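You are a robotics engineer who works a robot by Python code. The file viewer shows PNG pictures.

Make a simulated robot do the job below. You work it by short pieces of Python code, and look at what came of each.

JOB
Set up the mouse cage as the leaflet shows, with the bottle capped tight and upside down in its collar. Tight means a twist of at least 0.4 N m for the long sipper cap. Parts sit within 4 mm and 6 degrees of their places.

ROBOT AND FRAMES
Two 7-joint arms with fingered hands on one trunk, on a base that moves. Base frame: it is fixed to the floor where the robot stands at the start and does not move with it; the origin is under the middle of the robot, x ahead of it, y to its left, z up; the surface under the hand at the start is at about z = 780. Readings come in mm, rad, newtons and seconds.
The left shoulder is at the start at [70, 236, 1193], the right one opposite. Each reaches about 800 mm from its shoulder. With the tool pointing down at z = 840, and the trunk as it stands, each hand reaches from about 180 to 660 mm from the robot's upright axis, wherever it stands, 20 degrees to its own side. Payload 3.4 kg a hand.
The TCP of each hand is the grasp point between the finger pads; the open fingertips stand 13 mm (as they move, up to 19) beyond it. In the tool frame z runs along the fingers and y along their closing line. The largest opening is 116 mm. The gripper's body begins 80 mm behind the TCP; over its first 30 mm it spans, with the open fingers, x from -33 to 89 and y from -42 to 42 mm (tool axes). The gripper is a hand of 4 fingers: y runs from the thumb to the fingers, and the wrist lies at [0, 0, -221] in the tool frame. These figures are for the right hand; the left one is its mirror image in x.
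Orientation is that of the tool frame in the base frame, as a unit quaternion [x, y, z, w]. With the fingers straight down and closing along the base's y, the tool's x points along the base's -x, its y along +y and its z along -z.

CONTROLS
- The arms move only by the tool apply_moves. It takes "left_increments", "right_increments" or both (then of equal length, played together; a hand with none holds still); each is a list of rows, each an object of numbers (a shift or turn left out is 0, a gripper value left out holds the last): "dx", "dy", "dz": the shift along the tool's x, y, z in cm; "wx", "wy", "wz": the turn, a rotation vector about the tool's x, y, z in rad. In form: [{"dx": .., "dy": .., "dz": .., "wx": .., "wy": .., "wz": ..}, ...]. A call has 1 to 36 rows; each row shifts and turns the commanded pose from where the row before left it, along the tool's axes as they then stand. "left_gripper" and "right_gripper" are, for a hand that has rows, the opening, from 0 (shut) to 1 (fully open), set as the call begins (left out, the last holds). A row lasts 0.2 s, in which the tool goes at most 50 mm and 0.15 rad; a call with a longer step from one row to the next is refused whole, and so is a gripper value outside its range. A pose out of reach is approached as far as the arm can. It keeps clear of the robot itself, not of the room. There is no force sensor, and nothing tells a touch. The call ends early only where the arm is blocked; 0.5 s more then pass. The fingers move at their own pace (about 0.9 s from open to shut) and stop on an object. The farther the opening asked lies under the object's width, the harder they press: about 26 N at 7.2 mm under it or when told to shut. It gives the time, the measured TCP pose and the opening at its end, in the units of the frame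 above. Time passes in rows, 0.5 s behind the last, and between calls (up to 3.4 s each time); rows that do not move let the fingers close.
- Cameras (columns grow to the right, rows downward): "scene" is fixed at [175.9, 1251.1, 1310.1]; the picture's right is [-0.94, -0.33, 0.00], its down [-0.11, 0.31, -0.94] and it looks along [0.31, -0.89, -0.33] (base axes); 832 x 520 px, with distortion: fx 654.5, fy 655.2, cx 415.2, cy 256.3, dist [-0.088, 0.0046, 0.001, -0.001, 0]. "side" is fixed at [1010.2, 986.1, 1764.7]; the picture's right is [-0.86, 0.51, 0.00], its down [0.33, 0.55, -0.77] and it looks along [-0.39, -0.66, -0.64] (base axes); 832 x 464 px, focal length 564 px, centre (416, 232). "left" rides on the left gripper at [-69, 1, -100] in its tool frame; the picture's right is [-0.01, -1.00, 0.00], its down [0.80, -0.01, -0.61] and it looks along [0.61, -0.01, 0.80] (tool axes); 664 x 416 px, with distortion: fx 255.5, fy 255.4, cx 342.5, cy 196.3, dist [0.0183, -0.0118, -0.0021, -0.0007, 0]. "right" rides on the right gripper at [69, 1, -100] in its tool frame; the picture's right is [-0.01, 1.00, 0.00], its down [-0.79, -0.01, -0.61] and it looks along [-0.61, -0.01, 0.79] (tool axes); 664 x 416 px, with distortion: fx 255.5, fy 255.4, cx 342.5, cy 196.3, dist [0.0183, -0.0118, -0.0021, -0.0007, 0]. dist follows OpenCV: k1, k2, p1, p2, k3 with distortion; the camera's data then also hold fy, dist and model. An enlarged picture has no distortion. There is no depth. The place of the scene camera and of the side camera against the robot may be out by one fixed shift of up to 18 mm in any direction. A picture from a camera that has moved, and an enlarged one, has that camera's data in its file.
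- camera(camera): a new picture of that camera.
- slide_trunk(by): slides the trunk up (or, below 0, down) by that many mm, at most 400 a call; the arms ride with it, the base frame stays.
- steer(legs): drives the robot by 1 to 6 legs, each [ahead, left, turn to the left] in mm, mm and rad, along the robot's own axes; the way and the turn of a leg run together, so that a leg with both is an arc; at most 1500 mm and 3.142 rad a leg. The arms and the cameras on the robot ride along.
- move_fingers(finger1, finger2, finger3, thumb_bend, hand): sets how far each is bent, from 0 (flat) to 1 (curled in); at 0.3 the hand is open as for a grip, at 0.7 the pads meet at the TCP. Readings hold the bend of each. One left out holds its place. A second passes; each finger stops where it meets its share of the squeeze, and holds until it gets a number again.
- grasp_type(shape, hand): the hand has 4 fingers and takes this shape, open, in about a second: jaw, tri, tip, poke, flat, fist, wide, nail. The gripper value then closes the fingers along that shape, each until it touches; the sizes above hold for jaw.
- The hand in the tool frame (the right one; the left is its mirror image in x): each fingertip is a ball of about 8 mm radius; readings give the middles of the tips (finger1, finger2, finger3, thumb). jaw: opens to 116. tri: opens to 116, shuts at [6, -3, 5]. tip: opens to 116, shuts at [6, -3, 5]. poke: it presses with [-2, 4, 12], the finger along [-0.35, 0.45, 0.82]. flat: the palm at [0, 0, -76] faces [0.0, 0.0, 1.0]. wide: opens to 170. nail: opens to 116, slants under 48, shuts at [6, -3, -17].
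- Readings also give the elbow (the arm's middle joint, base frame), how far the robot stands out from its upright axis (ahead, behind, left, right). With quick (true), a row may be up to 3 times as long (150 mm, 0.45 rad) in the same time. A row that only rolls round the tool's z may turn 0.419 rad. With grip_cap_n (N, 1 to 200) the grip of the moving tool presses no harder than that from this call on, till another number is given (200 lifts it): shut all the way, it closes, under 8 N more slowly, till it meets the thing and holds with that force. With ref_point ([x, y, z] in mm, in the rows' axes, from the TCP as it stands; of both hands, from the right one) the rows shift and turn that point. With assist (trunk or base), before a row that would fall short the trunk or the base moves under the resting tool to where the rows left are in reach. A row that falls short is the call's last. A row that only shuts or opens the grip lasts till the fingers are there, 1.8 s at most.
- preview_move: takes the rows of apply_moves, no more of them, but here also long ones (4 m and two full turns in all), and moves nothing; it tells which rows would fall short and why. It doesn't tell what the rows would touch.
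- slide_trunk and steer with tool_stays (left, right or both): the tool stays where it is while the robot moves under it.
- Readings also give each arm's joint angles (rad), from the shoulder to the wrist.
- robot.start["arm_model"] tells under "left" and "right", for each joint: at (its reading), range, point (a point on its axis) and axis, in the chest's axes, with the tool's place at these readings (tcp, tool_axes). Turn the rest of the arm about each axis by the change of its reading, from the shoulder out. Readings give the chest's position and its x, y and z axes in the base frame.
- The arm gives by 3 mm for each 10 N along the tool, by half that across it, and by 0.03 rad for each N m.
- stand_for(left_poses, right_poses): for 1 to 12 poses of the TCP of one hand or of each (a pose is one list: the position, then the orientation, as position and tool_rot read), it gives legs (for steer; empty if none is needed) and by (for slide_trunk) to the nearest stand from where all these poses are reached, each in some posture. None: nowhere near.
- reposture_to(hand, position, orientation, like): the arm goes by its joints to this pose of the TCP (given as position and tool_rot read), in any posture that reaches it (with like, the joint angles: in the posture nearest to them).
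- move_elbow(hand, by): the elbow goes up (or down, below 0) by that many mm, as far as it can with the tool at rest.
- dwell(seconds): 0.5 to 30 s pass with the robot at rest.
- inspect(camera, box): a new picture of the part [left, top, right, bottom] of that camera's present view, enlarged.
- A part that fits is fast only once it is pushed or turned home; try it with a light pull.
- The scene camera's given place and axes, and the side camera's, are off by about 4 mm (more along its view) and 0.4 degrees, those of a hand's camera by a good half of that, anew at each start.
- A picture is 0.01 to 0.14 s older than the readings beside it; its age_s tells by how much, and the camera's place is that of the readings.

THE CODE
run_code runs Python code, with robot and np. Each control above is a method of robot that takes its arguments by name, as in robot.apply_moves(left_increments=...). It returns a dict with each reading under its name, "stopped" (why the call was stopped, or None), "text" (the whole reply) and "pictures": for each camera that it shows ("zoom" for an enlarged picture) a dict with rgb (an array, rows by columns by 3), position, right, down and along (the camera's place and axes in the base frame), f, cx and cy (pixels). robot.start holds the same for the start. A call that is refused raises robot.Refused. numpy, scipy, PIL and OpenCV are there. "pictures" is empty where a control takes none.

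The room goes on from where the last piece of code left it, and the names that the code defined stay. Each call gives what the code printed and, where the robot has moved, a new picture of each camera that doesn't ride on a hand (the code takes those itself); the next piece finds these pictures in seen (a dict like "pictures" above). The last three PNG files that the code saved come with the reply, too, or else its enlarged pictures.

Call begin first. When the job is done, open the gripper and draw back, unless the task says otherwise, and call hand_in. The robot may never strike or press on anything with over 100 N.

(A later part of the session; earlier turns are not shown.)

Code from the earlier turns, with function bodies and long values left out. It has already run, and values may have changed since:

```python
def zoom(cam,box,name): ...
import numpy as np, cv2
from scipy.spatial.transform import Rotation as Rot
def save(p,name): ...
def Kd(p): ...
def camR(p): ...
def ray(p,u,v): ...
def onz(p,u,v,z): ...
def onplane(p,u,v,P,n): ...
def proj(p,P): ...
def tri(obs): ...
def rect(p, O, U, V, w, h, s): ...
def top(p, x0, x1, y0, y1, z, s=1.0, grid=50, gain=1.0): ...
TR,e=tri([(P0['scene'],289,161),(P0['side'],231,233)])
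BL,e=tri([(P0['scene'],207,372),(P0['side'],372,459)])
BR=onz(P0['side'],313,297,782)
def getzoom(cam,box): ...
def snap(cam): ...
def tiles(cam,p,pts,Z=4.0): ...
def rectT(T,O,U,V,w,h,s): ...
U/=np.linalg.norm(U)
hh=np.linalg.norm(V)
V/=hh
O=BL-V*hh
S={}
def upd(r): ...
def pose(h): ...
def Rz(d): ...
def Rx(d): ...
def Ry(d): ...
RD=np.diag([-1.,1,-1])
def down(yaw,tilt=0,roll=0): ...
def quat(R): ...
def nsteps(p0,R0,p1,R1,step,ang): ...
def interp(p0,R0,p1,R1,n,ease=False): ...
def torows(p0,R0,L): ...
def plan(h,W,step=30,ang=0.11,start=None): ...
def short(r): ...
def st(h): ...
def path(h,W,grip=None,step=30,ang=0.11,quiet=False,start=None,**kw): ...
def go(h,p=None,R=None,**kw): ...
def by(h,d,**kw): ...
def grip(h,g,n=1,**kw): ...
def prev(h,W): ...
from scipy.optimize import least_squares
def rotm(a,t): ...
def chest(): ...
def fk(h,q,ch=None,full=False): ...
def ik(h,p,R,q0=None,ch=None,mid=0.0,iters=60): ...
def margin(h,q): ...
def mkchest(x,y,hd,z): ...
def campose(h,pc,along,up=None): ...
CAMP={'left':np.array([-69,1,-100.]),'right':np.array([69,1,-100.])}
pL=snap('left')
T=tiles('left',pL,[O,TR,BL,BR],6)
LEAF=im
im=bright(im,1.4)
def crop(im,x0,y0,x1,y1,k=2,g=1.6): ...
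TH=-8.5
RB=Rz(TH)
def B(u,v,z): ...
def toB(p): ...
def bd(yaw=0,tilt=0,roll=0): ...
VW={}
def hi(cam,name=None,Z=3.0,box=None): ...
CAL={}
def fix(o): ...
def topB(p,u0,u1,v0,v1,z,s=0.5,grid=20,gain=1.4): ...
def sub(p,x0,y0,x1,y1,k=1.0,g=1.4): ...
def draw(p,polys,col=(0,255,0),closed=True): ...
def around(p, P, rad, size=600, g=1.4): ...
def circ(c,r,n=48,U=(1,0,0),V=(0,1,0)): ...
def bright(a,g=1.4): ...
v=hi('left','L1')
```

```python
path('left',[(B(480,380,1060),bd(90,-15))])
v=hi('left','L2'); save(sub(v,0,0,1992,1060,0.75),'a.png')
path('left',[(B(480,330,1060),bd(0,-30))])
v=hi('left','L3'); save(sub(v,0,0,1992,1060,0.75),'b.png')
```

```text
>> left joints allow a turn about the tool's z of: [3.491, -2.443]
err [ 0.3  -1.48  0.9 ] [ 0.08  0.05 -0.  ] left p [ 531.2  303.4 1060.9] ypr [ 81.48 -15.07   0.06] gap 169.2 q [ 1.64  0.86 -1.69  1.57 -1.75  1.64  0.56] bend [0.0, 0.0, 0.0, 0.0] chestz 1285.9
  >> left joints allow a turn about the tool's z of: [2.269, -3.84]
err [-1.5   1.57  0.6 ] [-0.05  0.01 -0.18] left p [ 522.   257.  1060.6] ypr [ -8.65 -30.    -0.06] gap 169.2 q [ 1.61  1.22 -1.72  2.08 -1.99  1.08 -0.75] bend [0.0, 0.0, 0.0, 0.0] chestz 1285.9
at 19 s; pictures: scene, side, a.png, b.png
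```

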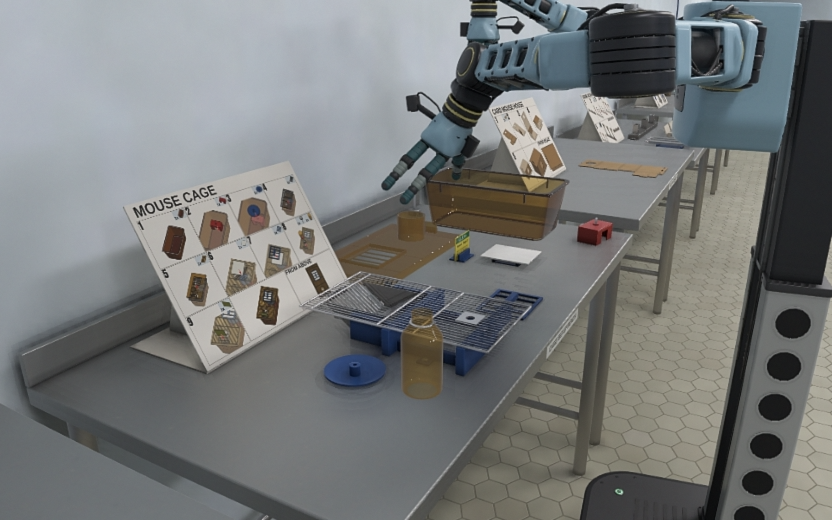

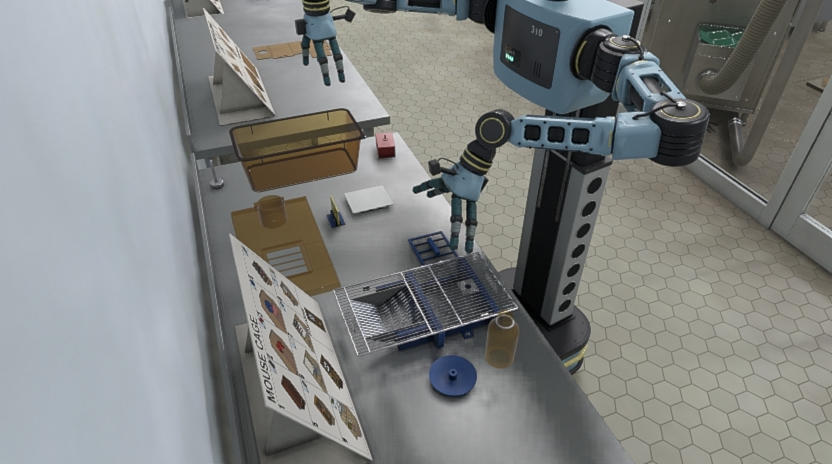

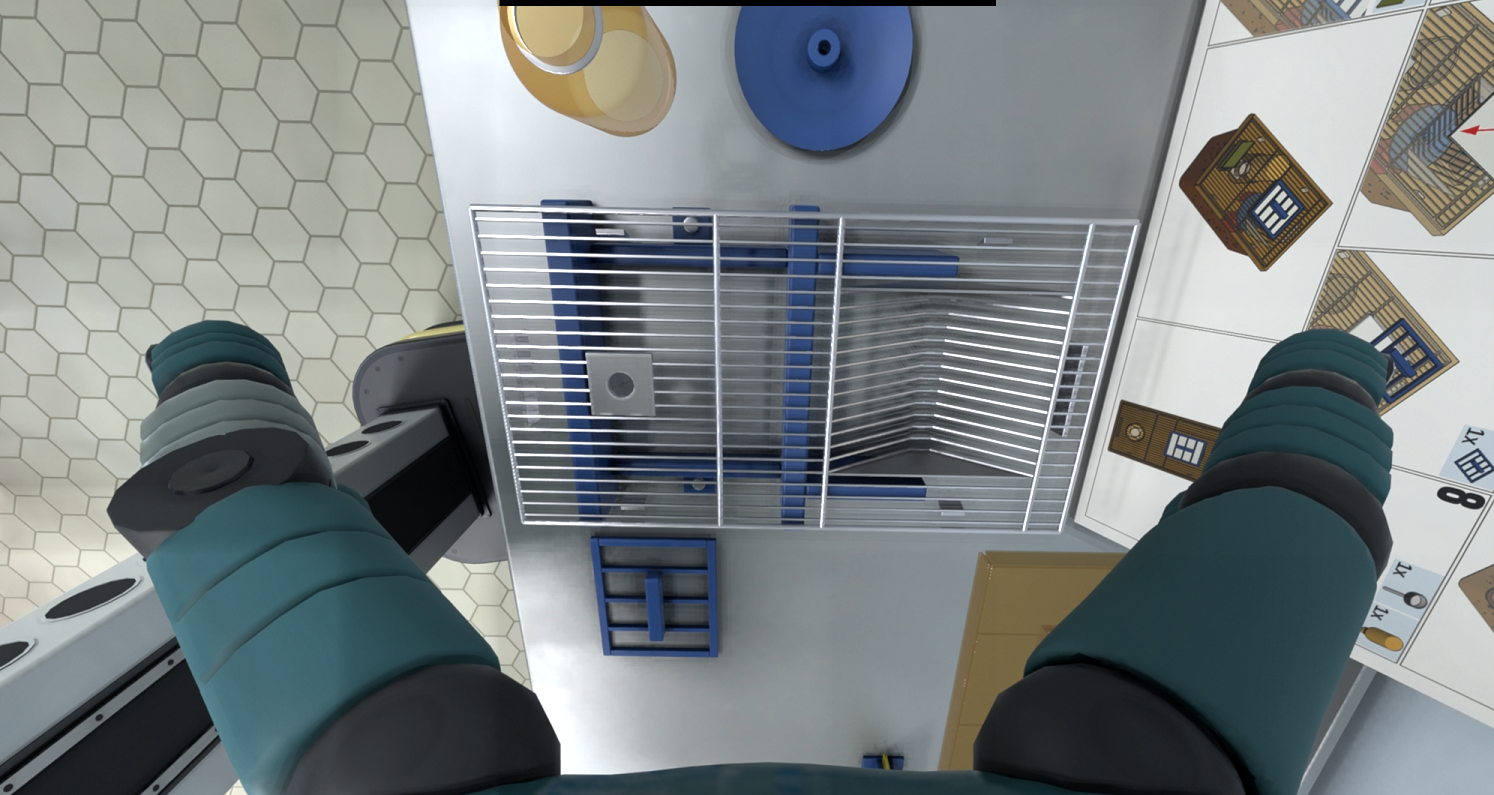

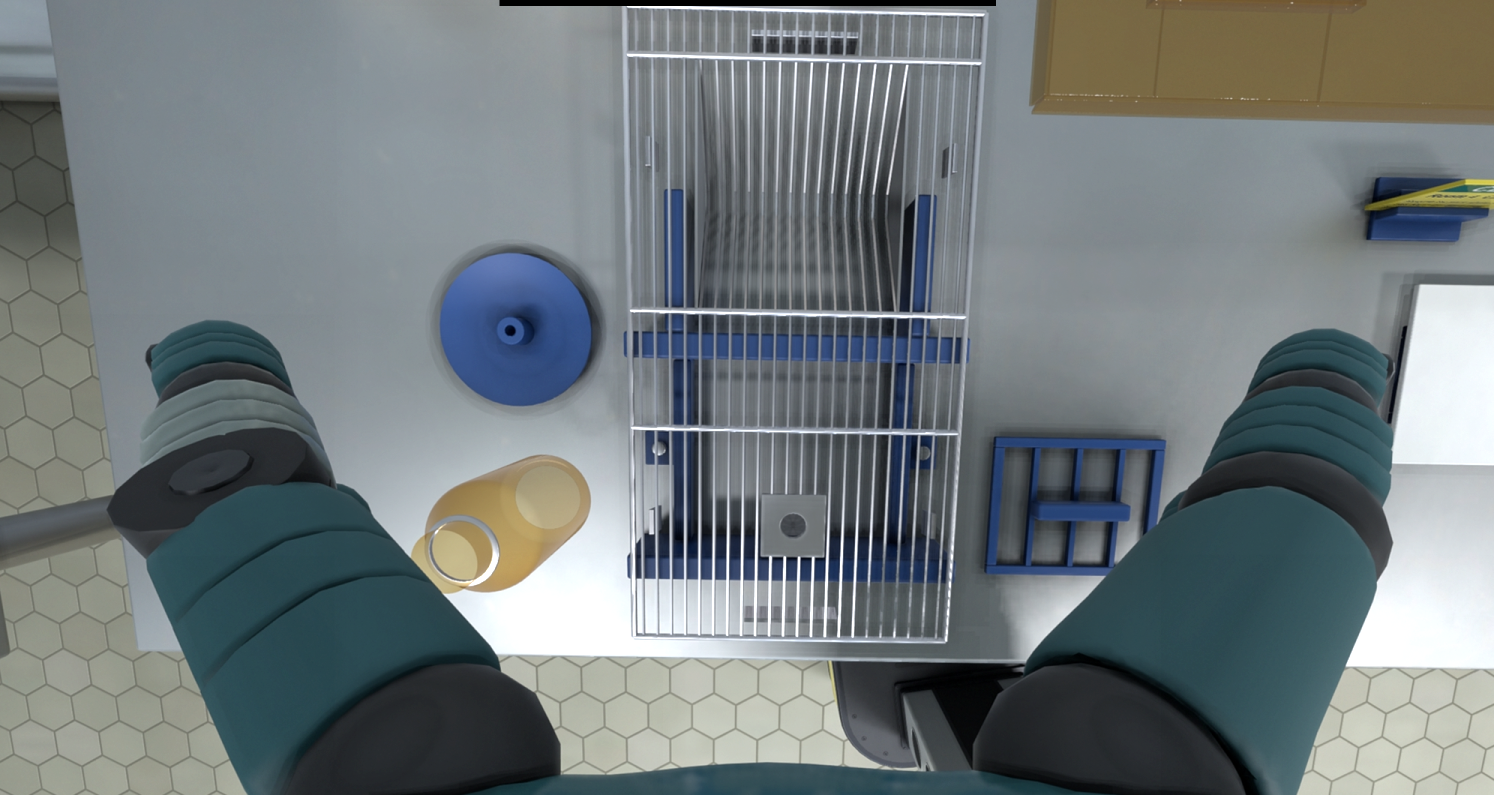

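```python
def k75(n): return sub(VW[n],0,0,1992,1060,0.75)
PT={'wheel':dict(L1=(913.5,342),L2=(824,47),L3=(510.5,330.5)),
'grom':dict(L1=(602,137),L2=(621,384),L3=(792.5,525)),
'gNL':dict(L1=(351,26),L2=(591,537),L3=(985,574)),
'gFL':dict(L1=(404,219),L2=(717,539),L3=(994,437)),
'gFR':dict(L1=(207,215),L2=(718,657),L3=(1166,440)),
'gNR':dict(L1=(124,18),L2=(603,656)),
'lFL':dict(L1=(780,570),L2=(1137,222)),
'lFR':dict(L1=(519,567),L2=(1062,532),L3=(987,13)),
'lNL':dict(L2=(471,207),L3=(633,637)),
'lNR':dict(L2=(522,524),L3=(948,640)),
'b1L':dict(L1=(792,262),L2=(716,214),L3=(632,428)),
'b1R':dict(L1=(437,253),L2=(720,525),L3=(960,434)),
'b2L':dict(L1=(786,376),L2=(841,217),L3=(631,310)),
'b2R':dict(L1=(467,368),L2=(822,528),L3=(967,317)),
'scrL':dict(L1=(777,211),L2=(690,224),L3=(658,448)),
}
def full(uv,k=0.75): return ((uv[0]+0.5)/k-0.5,(uv[1]+0.5)/k-0.5)
OB={n:{v:full(uv) for v,uv in d.items()} for n,d in PT.items()}
def triO(d): return tri([(VW[v],*uv) for v,uv in d.items()])
for n,d in OB.items():
    X,e=triO(d);print(n,toB(X),e)
def bundle(OB,cams,sp=2.5,sr=0.005):
    names=[n for n in OB if len(OB[n])>1]
    def res(x):
        for i,c in enumerate(cams): CAL[c]=x[6*i:6*i+6]*np.array([1,1,1,.002,.002,.002])
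        for v in VW.values(): fix(v)
        out=[]
        for n in names:
            X,_=triO(OB[n])
            for v,uv in OB[n].items():
                o,r=ray(VW[v],*uv);d=X-o;out+=list((d-r*(d@r))/0.5)
        for i,c in enumerate(cams): out+=list(CAL[c][:3]/sp)+list(CAL[c][3:]/sr)
        return np.array(out)
    s=least_squares(res,np.zeros(6*len(cams)),loss='soft_l1',diff_step=None,x_scale=1.0);res(s.x)
    for c in cams: print(c,CAL[c][:3],np.degrees(CAL[c][3:]))
bundle(OB,['left'])
for n,d in OB.items():
    X,e=triO(d);print(n,toB(X),e)
```

```text
wheel [510.24 501.44 791.18] [2.18 1.22 2.16]
grom [387.22 313.72 826.79] [2.   1.05 1.96]
gNL [336.64 168.63 775.06] [1.84 0.86 1.1 ]
gFL [438.24 165.82 772.01] [2.34 0.69 1.71]
gFR [436.62  42.73 774.18] [2.76 1.86 1.45]
gNR [334.47  47.06 777.79] [1.33 1.33]
lFL [693.88 411.88 816.84] [0.34 0.34]
lFR [692.78 203.38 818.22] [0.7  0.99 1.52]
lNL [314.99 417.13 832.02] [0.84 0.84]
lNR [308.34 210.82 823.74] [1.54 1.54]
b1L [449.55 414.29 826.93] [1.44 0.59 1.47]
b1R [446.82 210.15 825.32] [1.36 1.45 0.66]
b2L [520.82 413.02 826.84] [1.64 1.31 1.87]
b2R [518.66 208.65 824.46] [0.96 0.88 1.06]
scrL [429.19 406.84 779.32] [2.62 1.47 2.63]
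left [-0.2  -0.48  2.4 ] [-0.35  0.09 -0.26]
wheel [507.75 496.59 801.89] [0.45 0.2  0.56]
grom [389.54 314.49 835.35] [0.35 0.14 0.43]
gNL [341.6  174.28 787.2 ] [0.25 0.61 0.67]
gFL [439.78 172.21 784.64] [0.58 0.83 0.66]
gFR [438.8  53.9 787.6] [0.86 0.65 0.25]
gNR [340.57  56.93 789.51] [0.36 0.36]
lFL [683.6  411.52 830.93] [0.56 0.56]
lFR [683.72 210.85 831.41] [0.55 0.24 0.42]
lNL [318.43 413.86 839.77] [0.24 0.24]
lNR [313.37 213.64 833.43] [0.63 0.63]
b1L [449.53 412.31 835.52] [0.2  0.35 0.16]
b1R [447.86 214.56 834.76] [0.52 0.52 0.84]
b2L [518.6  411.39 835.58] [0.09 0.45 0.39]
b2R [517.32 213.76 834.63] [0.47 0.14 0.4 ]
scrL [429.87 404.83 790.37] [0.9  0.4  0.94]
at 19 s; pictures: none, as the robot has not moved
```

```python
def look(h,pc,target,rollhint):
    # tool pose such that the camera at pc looks at target; rollhint: base direction wished for the picture's up
    a=np.array(target,float)-pc;a/=np.linalg.norm(a)
    d=-np.array(rollhint,float);d-=a*(d@a);d/=np.linalg.norm(d);r=np.cross(d,a)
    Rc=np.array([r,d,a]).T
    sg=1 if h=='left' else -1
    at=np.array([0.6052*sg,0,0.796]);dt=np.array([0.796*sg,0,-0.6052]);rt=np.cross(dt,at)
    R=Rc@np.array([rt,dt,at]);R=Rot.from_matrix(R).as_matrix()
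    return np.array(pc,float)-R@CAMP[h],R
def ypr(R): return Rot.from_matrix(R@RD.T).as_euler('ZYX',degrees=True)
Ws=[(B(660,330,1040),bd(0,-65)),(B(620,480,1030),bd(60,-20,25)),(B(650,480,1000),bd(110,0,25)),(B(640,450,980),bd(165,15)),(B(620,230,1000),bd(195,15)),(B(480,330,1000),bd(180,10))]
q=S['left_joint angles']
for p,R in Ws:
    q,e1,e2=ik('left',p,R,q,mid=0.05);print(q,round(e1,1),round(e2,1),toB(R[:,2]),toB(R@[0.605,0,0.796]))
prev('left',Ws)
```

```text
[ 0.74  0.72 -0.86  1.51 -2.83  0.63 -0.82] 0.0 0.0 [ 0.91  0.   -0.42] [ 0.47  0.   -0.88]
[ 1.08  0.78 -0.9   1.08 -2.09  1.12 -0.57] 0.0 0.0 [ 0.52  0.06 -0.85] [ 0.13 -0.45 -0.88]
[ 1.3   0.48 -1.16  0.53 -2.04  1.08  0.25] 0.0 0.0 [ 0.4   0.14 -0.91] [ 0.52 -0.45 -0.72]
[ 1.39  0.25 -1.12  0.05 -1.84  1.21  0.91] 21.5 0.9 [ 0.25 -0.07 -0.97] [ 0.76 -0.2  -0.61]
[ 1.44 -0.17 -1.41  0.05 -1.85  1.27  1.94] 28.6 3.8 [ 0.25  0.07 -0.97] [ 0.76  0.2  -0.61]
[ 1.43  0.09 -1.45  0.05 -1.65  1.52  1.38] 102.5 14.4 [ 0.17 -0.   -0.98] [ 0.73 -0.   -0.68]
left hand would fall short: row 4 (row 4: the arm is stretched; short by 26.0 mm and 0.733 rad; another posture of the arm reaches the last pose; with assist the robot looks for a place from which the rows are in reach)
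left fingertips at the last pose, as now bent (base frame): [[489.0, 165.0, 1009.0], [526.0, 159.0, 1016.0], [554.0, 345.0, 1015.0], [517.0, 352.0, 1010.0]]
at 19 s; pictures: scene, side
```

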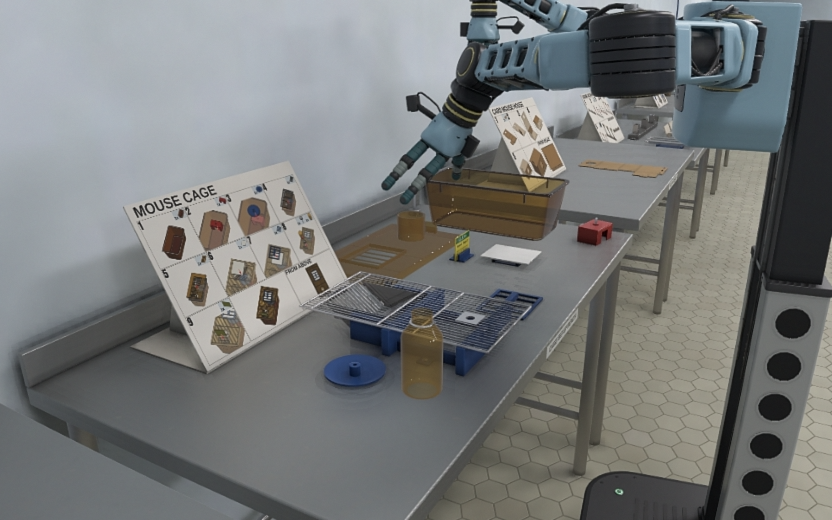

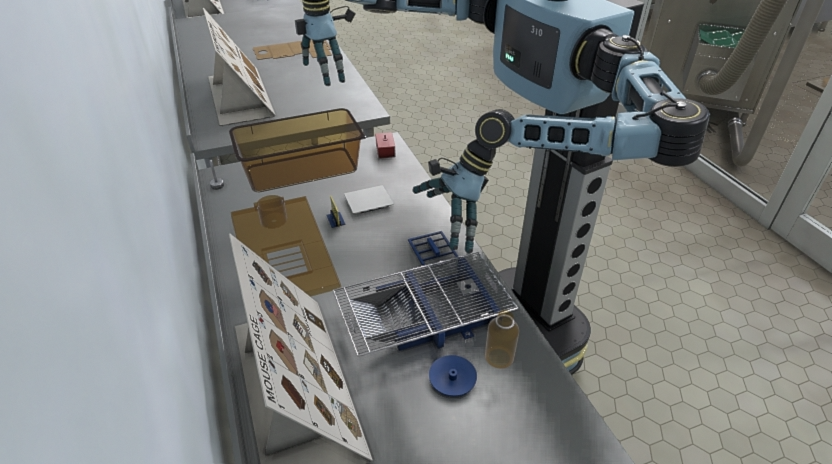

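```python
VW['scene']=hi('scene','scene',Z=4,box=[100,130,660,420]); VW['side']=hi('side','side',Z=4,box=[190,90,560,464])
Ws=[(B(660,330,1050),bd(0,-60)),(B(600,480,1030),bd(60,-20,25)),(B(610,470,1000),bd(110,0,25)),(B(590,440,990),bd(160,18)),(B(590,230,1000),bd(190,20)),(B(470,330,1000),bd(180,10))]
th=[]
for i,(p,R) in enumerate(Ws):
    r=go('left',p,R,step=35)
    if r['stopped']: break
    v=hi('left','L%d'%(4+i)); th.append(sub(v,0,0,1992,1060,0.33)['rgb'])
save(np.vstack([np.hstack(th[i:i+2]) for i in range(0,len(th)-1,2)]),'a.png')
```

```text
>> left joints allow a turn about the tool's z of: [3.316, -4.538]
err [-0.43 -0.82 -1.3 ] [-0.06  0.6  -0.04] left p [ 701.1  228.  1048.7] ypr [ -8.29 -59.41  -0.29] gap 169.2 q [ 1.38  0.86 -1.65  1.54 -2.65  0.59 -0.41] bend [0.0, 0.0, 0.0, 0.0] chestz 1278.1
  >> left joints allow a turn about the tool's z of: [2.618, -3.491]
err [-0.46 -0.14 -0.8 ] [-0.14 -0.27  0.15] left p [ 663.9  385.9 1029.2] ypr [ 51.76 -20.05 -25.32] gap 169.2 q [ 1.43  0.97 -1.54  1.25 -1.78  0.92 -0.41] bend [0.0, 0.0, 0.0, 0.0] chestz 1277.0
  >> left joints allow a turn about the tool's z of: [3.491, -2.443]
err [1.23 0.93 2.3 ] [-0.   -0.29 -0.12] left p [ 674.   375.6 1002.3] ypr [101.38   0.06 -25.28] gap 169.2 q [ 1.4   0.79 -1.52  1.06 -1.87  1.06  0.54] bend [0.0, 0.0, 0.0, 0.0] chestz 1277.0
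  >> left joints allow a turn about the tool's z of: [4.189, -1.745]
err [-0.36  0.34 -2.1 ] [0.25 0.37 0.15] left p [648.2 348.3 987.9] ypr [151.64  17.55  -0.04] gap 169.2 q [ 1.33  0.76 -1.38  0.94 -1.63  1.2   1.23] bend [0.0, 0.0, 0.0, 0.0] chestz 1277.0
  >> left joints allow a turn about the tool's z of: [5.585, -0.524]
err [-0.12 -0.37 -0.2 ] [-0.12 -0.15 -0.13] left p [617.4 139.9 999.8] ypr [-178.58   20.15    0.14] gap 169.2 q [ 1.38  0.53 -1.51  1.38 -2.    1.28  2.5 ] bend [0.0, 0.0, 0.0, 0.0] chestz 1278.3
  >> left joints allow a turn about the tool's z of: [5.236, -0.698]
err [0.39 0.5  0.4 ] [-0.08 -0.12  0.09] left p [ 514.   257.4 1000.4] ypr [171.6   10.13   0.06] gap 169.2 q [ 1.39  1.02 -1.51  1.79 -1.79  1.35  2.21] bend [0.0, 0.0, 0.0, 0.0] chestz 1276.1
at 33 s; pictures: scene, side, a.png
```

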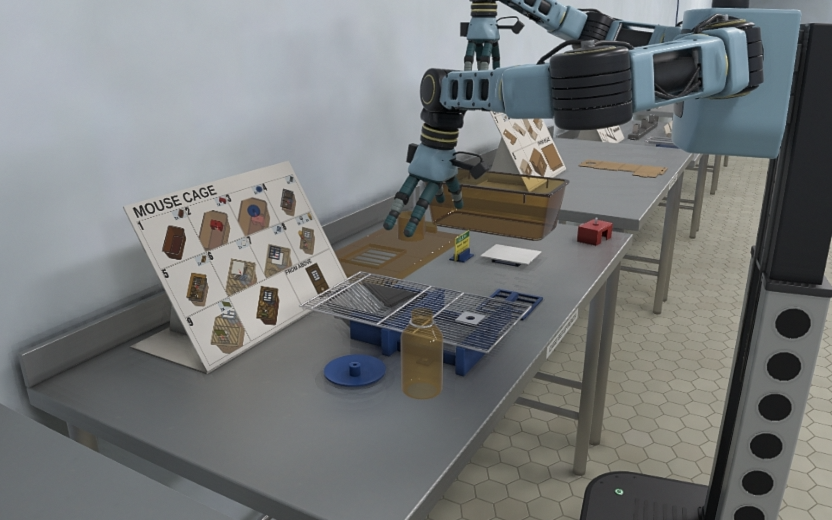

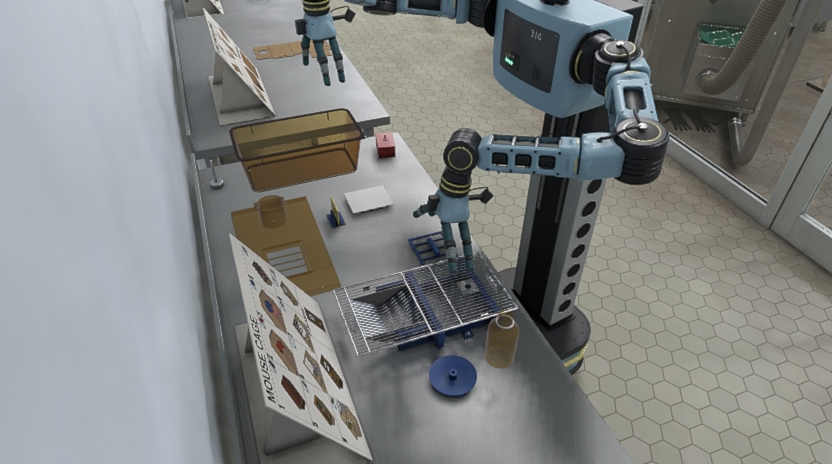

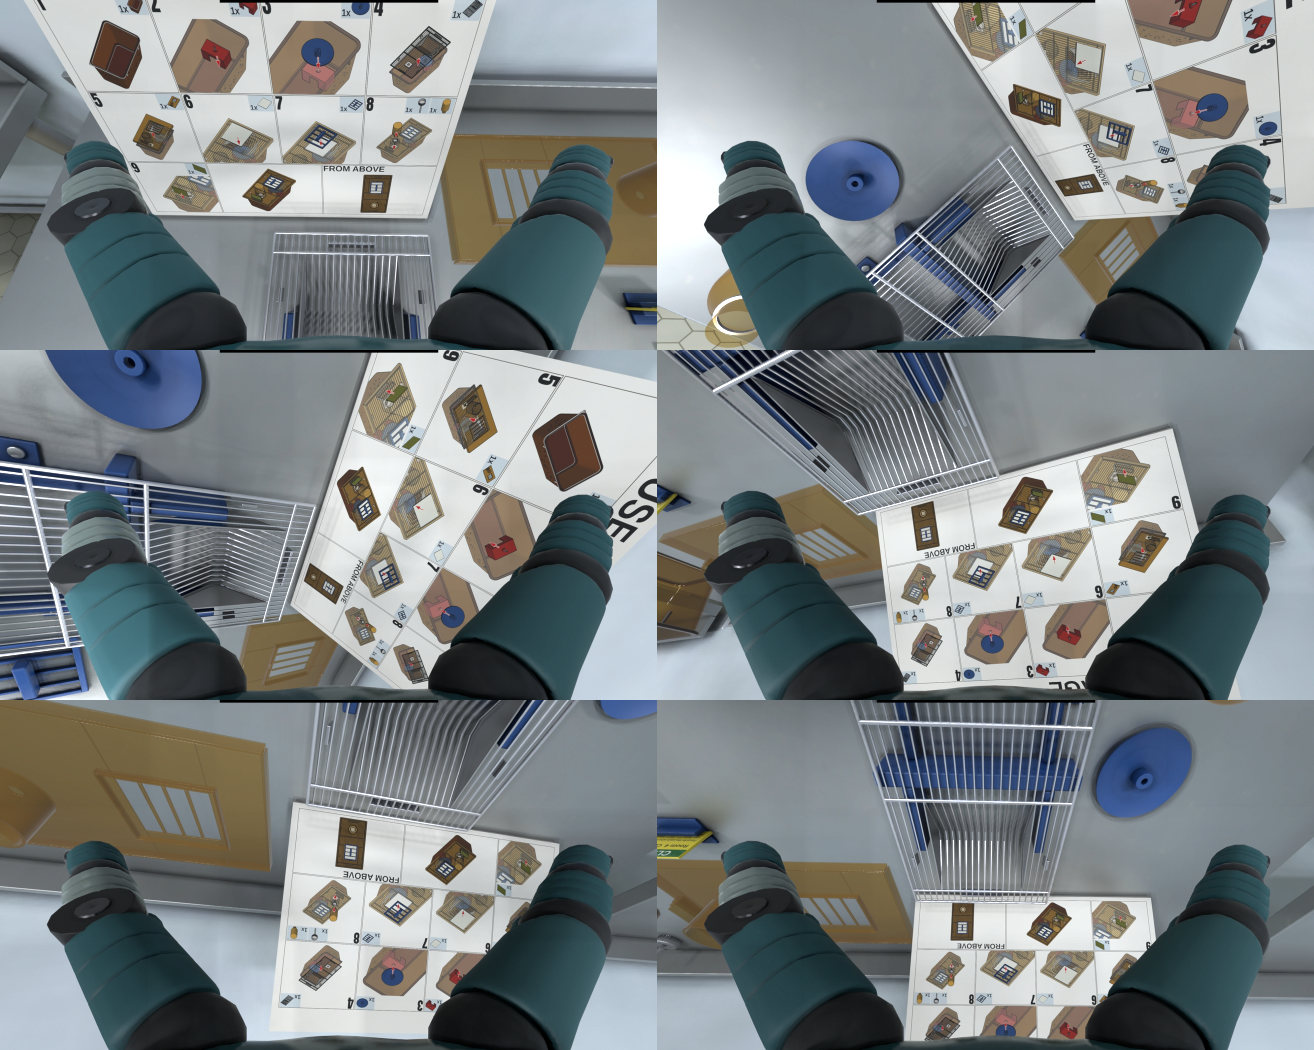

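```python
go('left',B(360,520,1100),bd(150,0),step=35)
r=upd(robot.grasp_type(shape='wide',hand='right'))
WR=[(B(540,130,1040),bd(0,-15)),(B(620,170,1000),bd(30,-20,0)),(B(610,130,1000),bd(80,0,25)),(B(620,140,1030),bd(130,20,25)),(B(660,200,1060),bd(185,55))]
prev('right',WR)
```

```text
>> left joints allow a turn about the tool's z of: [4.014, -1.745]
err [-0.01 -0.08  1.4 ] [ 0.22 -0.08  0.07] left p [ 432.9  461.  1101.4] ypr [141.57  -0.08  -0.22] gap 169.2 q [ 1.51  1.45 -1.35  1.7  -1.57  1.72  1.15] bend [0.0, 0.0, 0.0, 0.0] chestz 1276.4
every row is in reach
right fingertips at the last pose, as now bent (base frame): [[677.0, 7.0, 1084.0], [655.0, 9.0, 1053.0], [667.0, 192.0, 1053.0], [688.0, 192.0, 1085.0]]
at 36 s; pictures: scene, side
```

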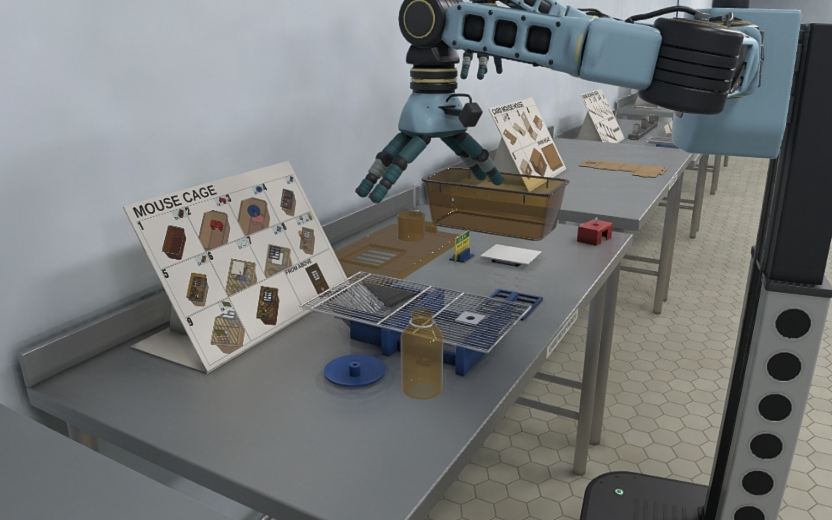

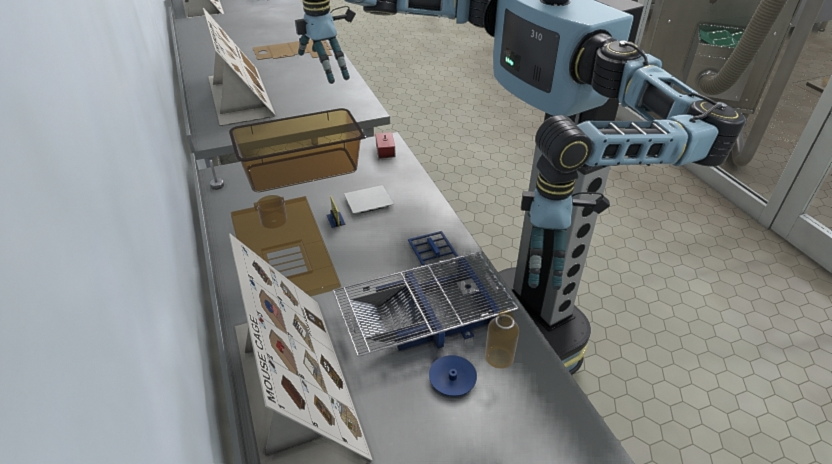

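```python
th=[]
WR2=WR+[(B(700,20,1040),bd(180,30))]
for i,(p,R) in enumerate(WR2):
    r=go('right',p,R,step=35)
    if r['stopped']: break
    v=hi('right','R%d'%(1+i)); th.append(sub(v,0,0,1992,1060,0.33)['rgb'])
save(np.vstack([np.hstack(th[i:i+2]) for i in range(0,len(th)-1,2)]),'a.png')
```

```text
>> right joints allow a turn about the tool's z of: [0.175, -5.76]
err [-1.58 -1.35  2.3 ] [ 0.12 -0.11 -0.39] right p [ 551.7   47.4 1042.3] ypr [ -8.93 -15.1    0.14] gap 167.4 q [ 1.5   0.02 -1.54  1.17 -1.91  1.49  2.89] bend [0.0, 0.0, 0.0, 0.03] chestz 1280.4
  >> right joints allow a turn about the tool's z of: [1.047, -4.887]
err [2.08 1.11 0.1 ] [-0.18  0.37  0.38] right p [ 640.4   77.6 1000.1] ypr [ 21.9  -19.59  -0.03] gap 167.4 q [ 1.43 -0.3  -1.51  0.4  -1.84  1.16  1.93] bend [0.0, 0.0, 0.0, 0.03] chestz 1272.6
  >> right joints allow a turn about the tool's z of: [1.745, -4.363]
err [-1.01 -0.11 -2.5 ] [ 0.11 -0.01 -0.06] right p [621.5  38.3 997.5] ypr [ 71.44  -0.11 -24.97] gap 167.4 q [ 1.49 -0.16 -1.72  0.8  -1.97  1.31  1.38] bend [0.0, 0.0, 0.0, 0.03] chestz 1272.6
  >> right joints allow a turn about the tool's z of: [2.793, -3.491]
err [ 1.02 -0.02  1.  ] [ 0.08 -0.16 -0.15] right p [ 634.9   46.8 1031. ] ypr [121.29  20.01 -25.19] gap 167.4 q [ 1.59 -0.06 -1.79  1.01 -1.98  1.19  0.58] bend [0.0, 0.0, 0.0, 0.03] chestz 1272.6
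  >> right joints allow a turn about the tool's z of: [3.142, -2.967]
err [-0.61  0.35  0.5 ] [-0.19  0.24  0.17] right p [ 681.7  100.6 1060.5] ypr [176.96  54.78   0.36] gap 167.4 q [ 1.61 -0.32 -2.05  0.78 -2.21  1.   -0.01] bend [0.0, 0.0, 0.0, 0.03] chestz 1272.6
  >> right joints allow a turn about the tool's z of: [3.491, -2.443]
err [-0.77  0.09 -0.2 ] [ 0.05 -0.11 -0.15] right p [ 694.5  -83.6 1039.8] ypr [171.31  30.1   -0.08] gap 167.4 q [ 1.65  0.16 -1.88  0.95 -1.8   1.07 -0.5 ] bend [0.0, 0.0, 0.0, 0.03] chestz 1272.8
at 51 s; pictures: scene, side, a.png
```

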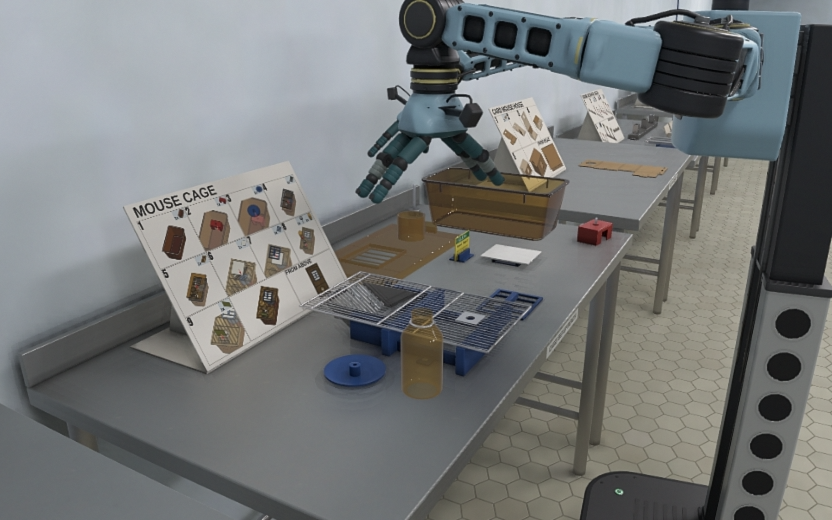

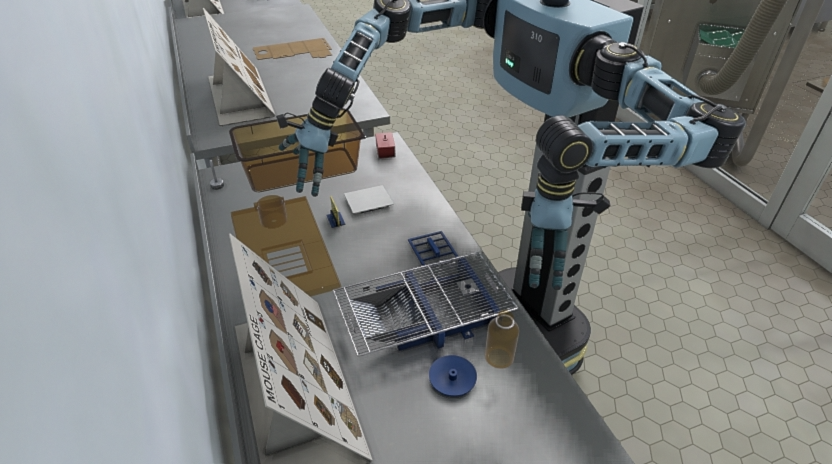

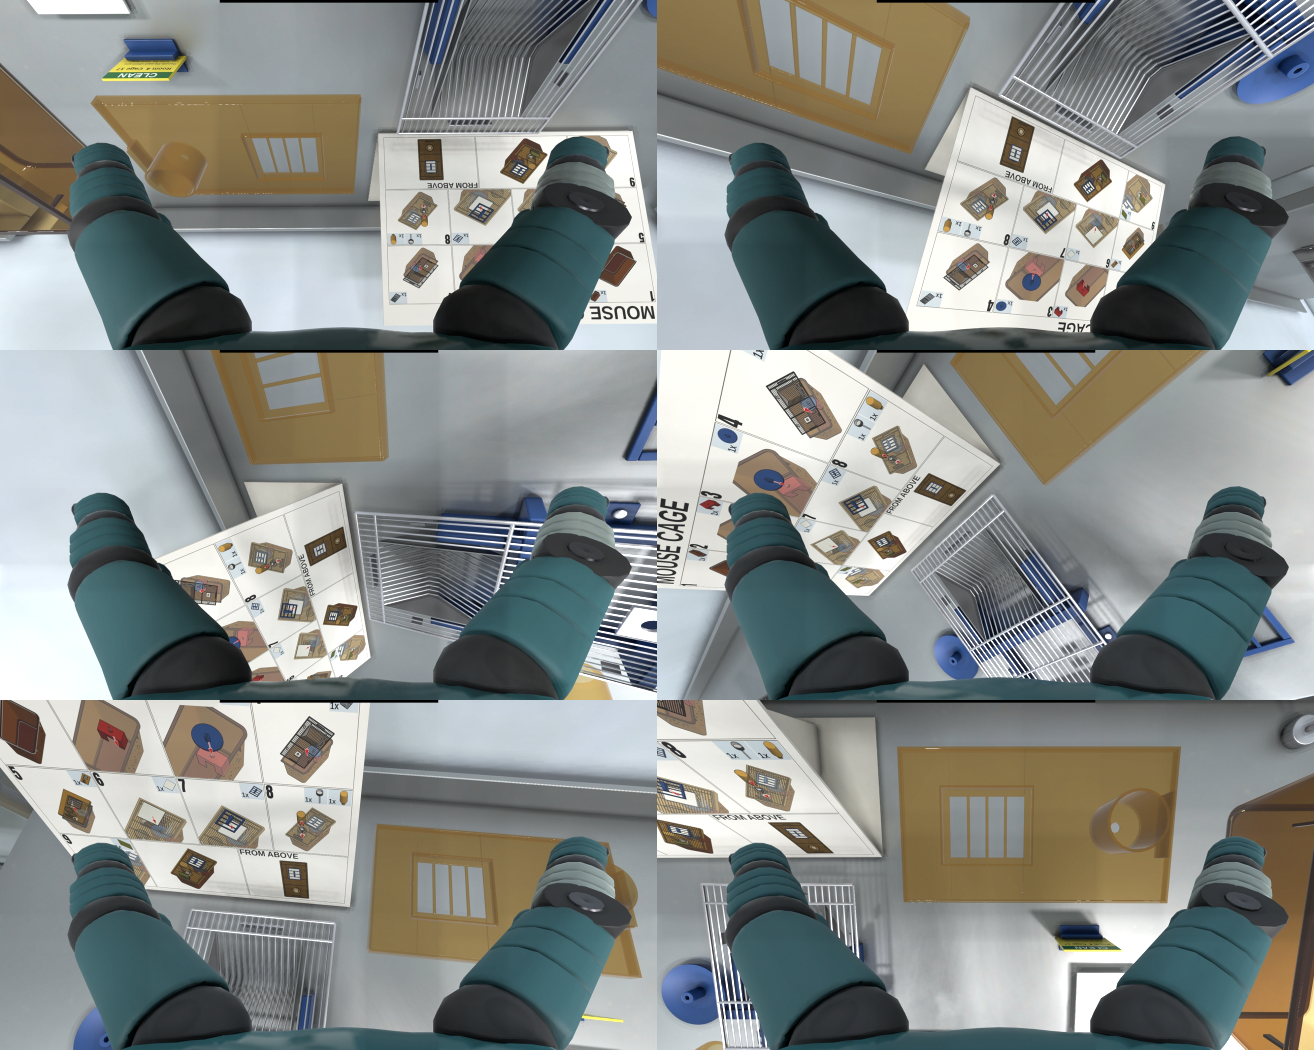

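```python
s=0.4;w_,h_=int(460/s),int((hh+20)/s);O0=O-U*10-V*10
ref=cv2.cvtColor(cv2.resize(LEAF,None,fx=0.15/s,fy=0.15/s,interpolation=cv2.INTER_AREA),cv2.COLOR_RGB2GRAY)
mask=np.zeros_like(ref);mask[int(40/s):int(300/s),int(40/s):int(410/s)]=255
mask[:int(100/s),:int(80/s)]=0;mask[:int(70/s),int(370/s):]=0
fp=cv2.goodFeaturesToTrack(cv2.GaussianBlur(ref,(0,0),2.5),70,0.05,45,mask=mask,blockSize=15)[:,0].astype(int)
print(len(fp))
refb=cv2.GaussianBlur(ref,(0,0),1.2)
OB2={}
for vn,v in VW.items():
    im=cv2.cvtColor(rect(v,O0,U,V,w_,h_,s),cv2.COLOR_RGB2GRAY);im=cv2.GaussianBlur(im,(0,0),0.8)
    got=[]
    for i,(x,y) in enumerate(fp):
        a=22;b=a+40
        if min(x,y)<b or x+b>=w_ or y+b>=h_: 
            pad=cv2.copyMakeBorder(im,70,70,70,70,cv2.BORDER_CONSTANT);win=pad[y+70-b:y+70+b+1,x+70-b:x+70+b+1]
        else: win=im[y-b:y+b+1,x-b:x+b+1]
        m=cv2.matchTemplate(win,refb[y-a:y+a+1,x-a:x+a+1],cv2.TM_CCOEFF_NORMED)
        _,mx,_,(px,py)=cv2.minMaxLoc(m)
        if mx<0.86 or px in(0,80) or py in(0,80): continue
        dx=0.5*(m[py,px-1]-m[py,px+1])/(m[py,px-1]-2*mx+m[py,px+1]);dy=0.5*(m[py-1,px]-m[py+1,px])/(m[py-1,px]-2*mx+m[py+1,px])
        got.append((i,x,y,x+px-40+dx,y+py-40+dy))
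    g=np.array(got)
    if len(g)>=6:
        H,inl=cv2.findHomography(g[:,1:3],g[:,3:5],cv2.RANSAC,1.2);g=g[inl[:,0]>0]
        for i,x,y,x2,y2 in g: OB2.setdefault('f%d'%i,{})[vn]=tuple(proj(v,O0+U*x2*s+V*y2*s)[0])
    print(vn,len(got),len(g))
```

```text
70
L1 36 36
L2 17 17
L3 0 0
scene 13 13
side 69 68
L4 66 64
L5 51 51
L6 61 60
L7 66 65
L8 57 57
L9 50 48
R1 38 38
R2 66 66
R3 49 48
R4 57 56
R5 61 59
R6 25 23
at 51 s; pictures: none, as the robot has not moved
```

```python
open('lib6.py','w').write('''
from scipy.sparse import lil_matrix
def fix(o):
    c=o['cam'];raw=o['raw'];R=camR(raw);d=CAL.get(c,np.zeros(6))+o.get('noise',np.zeros(6))
    R2=R@Rot.from_rotvec(d[3:6]).as_matrix()
    o['position']=np.array(raw['position'])+R@d[:3];o['right'],o['down'],o['along']=R2.T
    return o
def bundle2(OBS,free_cams,free_views,sig=None,spn=0.7,srn=0.002,fixed_pts={}):
    names=[n for n in OBS if len(OBS[n])>1 or n in fixed_pts]
    X0=np.array([fixed_pts[n] if n in fixed_pts else triO(OBS[n])[0] for n in names])
    vs=sorted({v for n in names for v in OBS[n]});vi={v:i for i,v in enumerate(vs)}
    ob=[(i,vi[v],(uv[0]-VW[v]['cx'])/VW[v]['f'],(uv[1]-VW[v]['cy'])/VW[v]['f'],(sig or {}).get(n[0],1.2)/VW[v]['f']) for i,n in enumerate(names) for v,uv in OBS[n].items()]
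    ob=np.array(ob);pi=ob[:,0].astype(int);vj=ob[:,1].astype(int)
    fv=[v for v in vs if v in free_views];nc=len(free_cams);nv=len(fv)
    Rr=np.array([camR(VW[v]['raw']) for v in vs]);Pr=np.array([VW[v]['raw']['position'] for v in vs],float)
    sc=np.array([1,1,1,.002,.002,.002]);fm=np.array([n in fixed_pts for n in names])
    def unpack(x):
        for i,c in enumerate(free_cams): CAL[c]=x[6*i:6*i+6]*sc
        for i,v in enumerate(fv): VW[v]['noise']=x[6*(nc+i):6*(nc+i)+6]*sc
        return X0+x[6*(nc+nv):].reshape(-1,3)
    def res(x):
        X=unpack(x)
        D=np.array([CAL.get(VW[v]['cam'],np.zeros(6))+VW[v].get('noise',np.zeros(6)) for v in vs])
        R=Rr@Rot.from_rotvec(D[:,3:]).as_matrix();P=Pr+np.einsum('nij,nj->ni',Rr,D[:,:3])
        c=np.einsum('nji,nj->ni',R[vj],X[pi]-P[vj])
        r=(c[:,:2]/c[:,2:]-ob[:,2:4])/ob[:,4:5]
        r=r/(1+(r*r).sum(1,keepdims=True)/9)**0.25
        pr=[CAL[c_]/(np.array([2.5]*3+[.005]*3) if c_ in('left','right') else np.array([12.]*3+[.008]*3)) for c_ in free_cams]+[VW[v]['noise']/np.array([spn]*3+[srn]*3) for v in fv]
        return np.concatenate([r.ravel()]+pr+[((X-X0)*np.where(fm,3,1e-3)[:,None]).ravel()])
    x0=np.r_[np.concatenate([CAL.get(c,np.zeros(6))/sc for c in free_cams]+[np.zeros(0)]),np.zeros(6*nv+3*len(names))]
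    x=x0
    for it in range(12):
        r0=res(x);J=np.zeros((len(r0),len(x)));m=6*(nc+nv)
        for k in range(m):
            y=x.copy();y[k]+=1e-4;J[:,k]=(res(y)-r0)/1e-4
        for a in range(3):
            y=x.copy();y[m+a::3]+=1e-4;d=(res(y)-r0)/1e-4
            J[np.arange(2*len(ob)),m+3*np.repeat(pi,2)+a]=d[:2*len(ob)]
            rows=len(r0)-3*len(names)+np.arange(len(names))*3+a;J[rows,m+3*np.arange(len(names))+a]=d[rows]
        Hs=J.T@J;dx=-np.linalg.solve(Hs+1e-9*np.eye(len(x)),J.T@r0);x=x+dx
        if np.abs(dx).max()<1e-2:break
    r=res(x);X=unpack(x);sd=np.sqrt(np.diag(np.linalg.inv(Hs)))
    for v in VW.values(): fix(v)
    for i,c in enumerate(free_cams): print(c,CAL[c][:3],np.degrees(CAL[c][3:]),'sd',sd[6*i:6*i+3],np.degrees(sd[6*i+3:6*i+6]*.002))
    rr=r[:2*len(ob)].reshape(-1,2)
    for v in vs: n_=VW[v].get('noise',np.zeros(6));print(v,'rms %.2f'%np.sqrt((rr[vj==vi[v]]**2).mean()),n_[:3],np.degrees(n_[3:]))
    return dict(zip(names,X))
''')
exec(open('lib6.py').read())
ALL=dict(OB2);ALL.update({'m'+k:v for k,v in OB.items()})
hv=[v for v in VW if v[0] in 'LR']
X=bundle2(ALL,['left','right','scene','side'],hv,sig={'f':0.7,'m':1.5})
for k in OB: print(k,toB(X['m'+k]))
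```

```text
left [ 0.47 -0.98  0.48] [-0.38  0.03  0.14] sd [0.35 0.5  0.88] [0.05 0.05 0.08]
right [-0.28  0.11 -0.16] [ 0.06 -0.09  0.12] sd [0.36 0.55 0.86] [0.06 0.06 0.08]
scene [ -1.77   4.55 -18.57] [ 0.11 -0.02 -0.02] sd [7.1  6.17 5.94] [0.23 0.3  0.33]
side [ 6.15 -2.46 -6.16] [-0.09 -0.07 -0.26] sd [1.6  1.43 2.02] [0.06 0.07 0.06]
L1 rms 0.25 [-0.12  0.18 -0.55] [-0.03  0.04  0.05]
L2 rms 0.33 [-0.15 -0.16  0.22] [ 0.02 -0.06  0.01]
L3 rms 0.53 [-0.25  0.08  0.3 ] [-0.01  0.01 -0.08]
L4 rms 0.15 [ 0.42 -0.01  0.86] [-0.03 -0.07 -0.03]
L5 rms 0.16 [0.45 0.37 0.21] [0.01 0.08 0.03]
L6 rms 0.13 [ 0.22 -0.17 -0.27] [-0.04  0.05 -0.05]
L7 rms 0.19 [ 0.27 -0.16  0.35] [ 0.01 -0.01  0.05]
L8 rms 0.12 [-0.57 -0.27 -0.85] [ 0.02 -0.05 -0.04]
L9 rms 0.16 [-0.24  0.08 -0.23] [-0.01  0.01  0.08]
R1 rms 0.11 [ 0.56 -0.33  0.5 ] [ 0.06 -0.02  0.  ]
R2 rms 0.13 [0.18 0.35 0.53] [-0.01  0.04  0.04]
R3 rms 0.12 [ 0.   -0.17 -0.7 ] [-0.   -0.02 -0.04]
R4 rms 0.14 [-0.4   0.11 -0.05] [-0.   -0.09  0.03]
R5 rms 0.18 [-0.34  0.06  0.16] [-0.04  0.04 -0.01]
R6 rms 0.23 [-0.03 -0.01 -0.45] [ 0.    0.04 -0.01]
scene rms 4.02 [0. 0. 0.] [0. 0. 0.]
side rms 0.29 [0. 0. 0.] [0. 0. 0.]
wheel [509.46 498.72 798.17]
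grom [387.93 314.37 830.46]
gNL [338.24 172.09 781.15]
gFL [438.05 169.16 778.68]
gFR [436.27  48.27 781.34]
gNR [336.63  54.58 785.11]
lFL [686.12 410.94 829.45]
lFR [685.98 207.49 827.89]
lNL [316.16 416.12 834.77]
lNR [309.1  211.7  827.31]
b1L [449.81 413.61 831.4 ]
b1R [446.8  212.5  830.28]
b2L [519.92 412.17 832.03]
b2R [517.39 211.17 830.14]
scrL [429.69 406.2  785.17]
at 51 s; pictures: none, as the robot has not moved
```

```python
ids=[i for i in range(len(fp)) if 'f%d'%i in X]
XP=np.array([X['f%d'%i] for i in ids]);c0=XP.mean(0);n=np.linalg.svd(XP-c0)[2][2];print(n,np.abs((XP-c0)@n).max())
n=n*np.sign(n[2]);U2=np.cross([0,0,1],n);U2/=np.linalg.norm(U2);U2*=np.sign(U2@U);V2=np.cross(U2,n);V2*=np.sign(V2@V)
print(U2,V2,np.degrees(np.arctan2(U2[0],-U2[1])))
O2=O0-n*((O0-c0)@n)
def match(refim,fp,im,a=22,rad=40,thr=0.86):
    got=[];b=a+rad;pad=cv2.copyMakeBorder(im,b,b,b,b,cv2.BORDER_CONSTANT)
    for i,(x,y) in enumerate(fp):
        m=cv2.matchTemplate(pad[y:y+2*b+1,x:x+2*b+1],refim[y-a:y+a+1,x-a:x+a+1],cv2.TM_CCOEFF_NORMED)
        _,mx,_,(px,py)=cv2.minMaxLoc(m)
        if mx<thr or px in(0,2*rad) or py in(0,2*rad): continue
        dx=0.5*(m[py,px-1]-m[py,px+1])/(m[py,px-1]-2*mx+m[py,px+1]);dy=0.5*(m[py-1,px]-m[py+1,px])/(m[py-1,px]-2*mx+m[py+1,px])
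        got.append((i,x,y,x+px-rad+dx,y+py-rad+dy))
    return np.array(got)
CAL['scene']=np.zeros(6);fix(VW['scene'])
for k in OB2: OB2[k].pop('scene',None)
v=VW['scene'];im=cv2.GaussianBlur(cv2.cvtColor(rect(v,O2,U2,V2,w_,h_,s),cv2.COLOR_RGB2GRAY),(0,0),0.8)
g=match(refb,fp,im,rad=90,thr=0.8);H,inl=cv2.findHomography(g[:,1:3],g[:,3:5],cv2.RANSAC,1.2);g=g[inl[:,0]>0];print(len(g))
for i,x,y,x2,y2 in g: OB2.setdefault('f%d'%i,{})['scene']=tuple(proj(v,O2+U2*x2*s+V2*y2*s)[0])
ALL=dict(OB2);ALL.update({'m'+k:v for k,v in OB.items()})
X=bundle2(ALL,['left','right','scene','side'],hv,sig={'f':0.5,'m':2.0})
def sheet(P,views,rad=20,size=240,polys=None,g=1.4):
    ims=[]
    for vn in views:
        v=VW[vn] if isinstance(vn,str) else vn
        a=draw(around(v,P,rad,size,g),polys if polys is not None else [[P]],(255,0,0))['rgb']
        if isinstance(vn,str): cv2.putText(a,vn,(3,14),0,0.5,(0,255,0),1)
        ims.append(a)
    return np.hstack(ims)
save(np.vstack([sheet(X['m'+k],['L1','L2','L3','scene','side']) for k in ['wheel','grom','gFR','lNL','lFR']]),'a.png')
```

```text
[-0.86  0.14  0.5 ] 0.46218560251463253
[-0.16 -0.99  0.  ] [-0.49  0.08 -0.87] -9.043570003331755
67
left [ 0.52 -1.03  0.46] [-0.38  0.03  0.16] sd [0.34 0.47 0.86] [0.05 0.05 0.08]
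right [-0.24  0.11 -0.19] [ 0.06 -0.1   0.13] sd [0.35 0.52 0.83] [0.05 0.06 0.08]
scene [  2.42   1.19 -11.36] [ 0.   -0.16 -0.07] sd [3.51 3.47 2.57] [0.13 0.16 0.16]
side [ 5.91 -2.49 -6.54] [-0.09 -0.05 -0.25] sd [1.45 1.27 1.9 ] [0.05 0.07 0.05]
L1 rms 0.23 [-0.11  0.18 -0.55] [-0.03  0.05  0.06]
L2 rms 0.30 [-0.2  -0.16  0.21] [ 0.02 -0.05  0.01]
L3 rms 0.41 [-0.21  0.08  0.23] [-0.01 -0.01 -0.06]
L4 rms 0.34 [ 0.45 -0.04  0.92] [-0.04 -0.08 -0.04]
L5 rms 0.22 [0.39 0.39 0.21] [0.03 0.08 0.02]
L6 rms 0.19 [ 0.23 -0.23 -0.26] [-0.05  0.06 -0.05]
L7 rms 0.25 [ 0.35 -0.17  0.38] [ 0.01 -0.01  0.05]
L8 rms 0.16 [-0.58 -0.27 -0.87] [ 0.02 -0.05 -0.04]
L9 rms 0.22 [-0.28  0.12 -0.23] [-0.01  0.02  0.08]
R1 rms 0.15 [ 0.59 -0.36  0.51] [ 0.07 -0.03  0.  ]
R2 rms 0.17 [0.12 0.36 0.57] [-0.01  0.04  0.04]
R3 rms 0.16 [ 0.06 -0.19 -0.74] [ 0.   -0.03 -0.05]
R4 rms 0.19 [-0.42  0.12 -0.03] [-0.   -0.08  0.03]
R5 rms 0.30 [-0.38  0.05  0.19] [-0.05  0.05 -0.01]
R6 rms 0.31 [ 0.    0.03 -0.51] [-0.    0.05  0.  ]
scene rms 6.68 [0. 0. 0.] [0. 0. 0.]
side rms 0.76 [0. 0. 0.] [0. 0. 0.]
at 51 s; pictures: a.png
```

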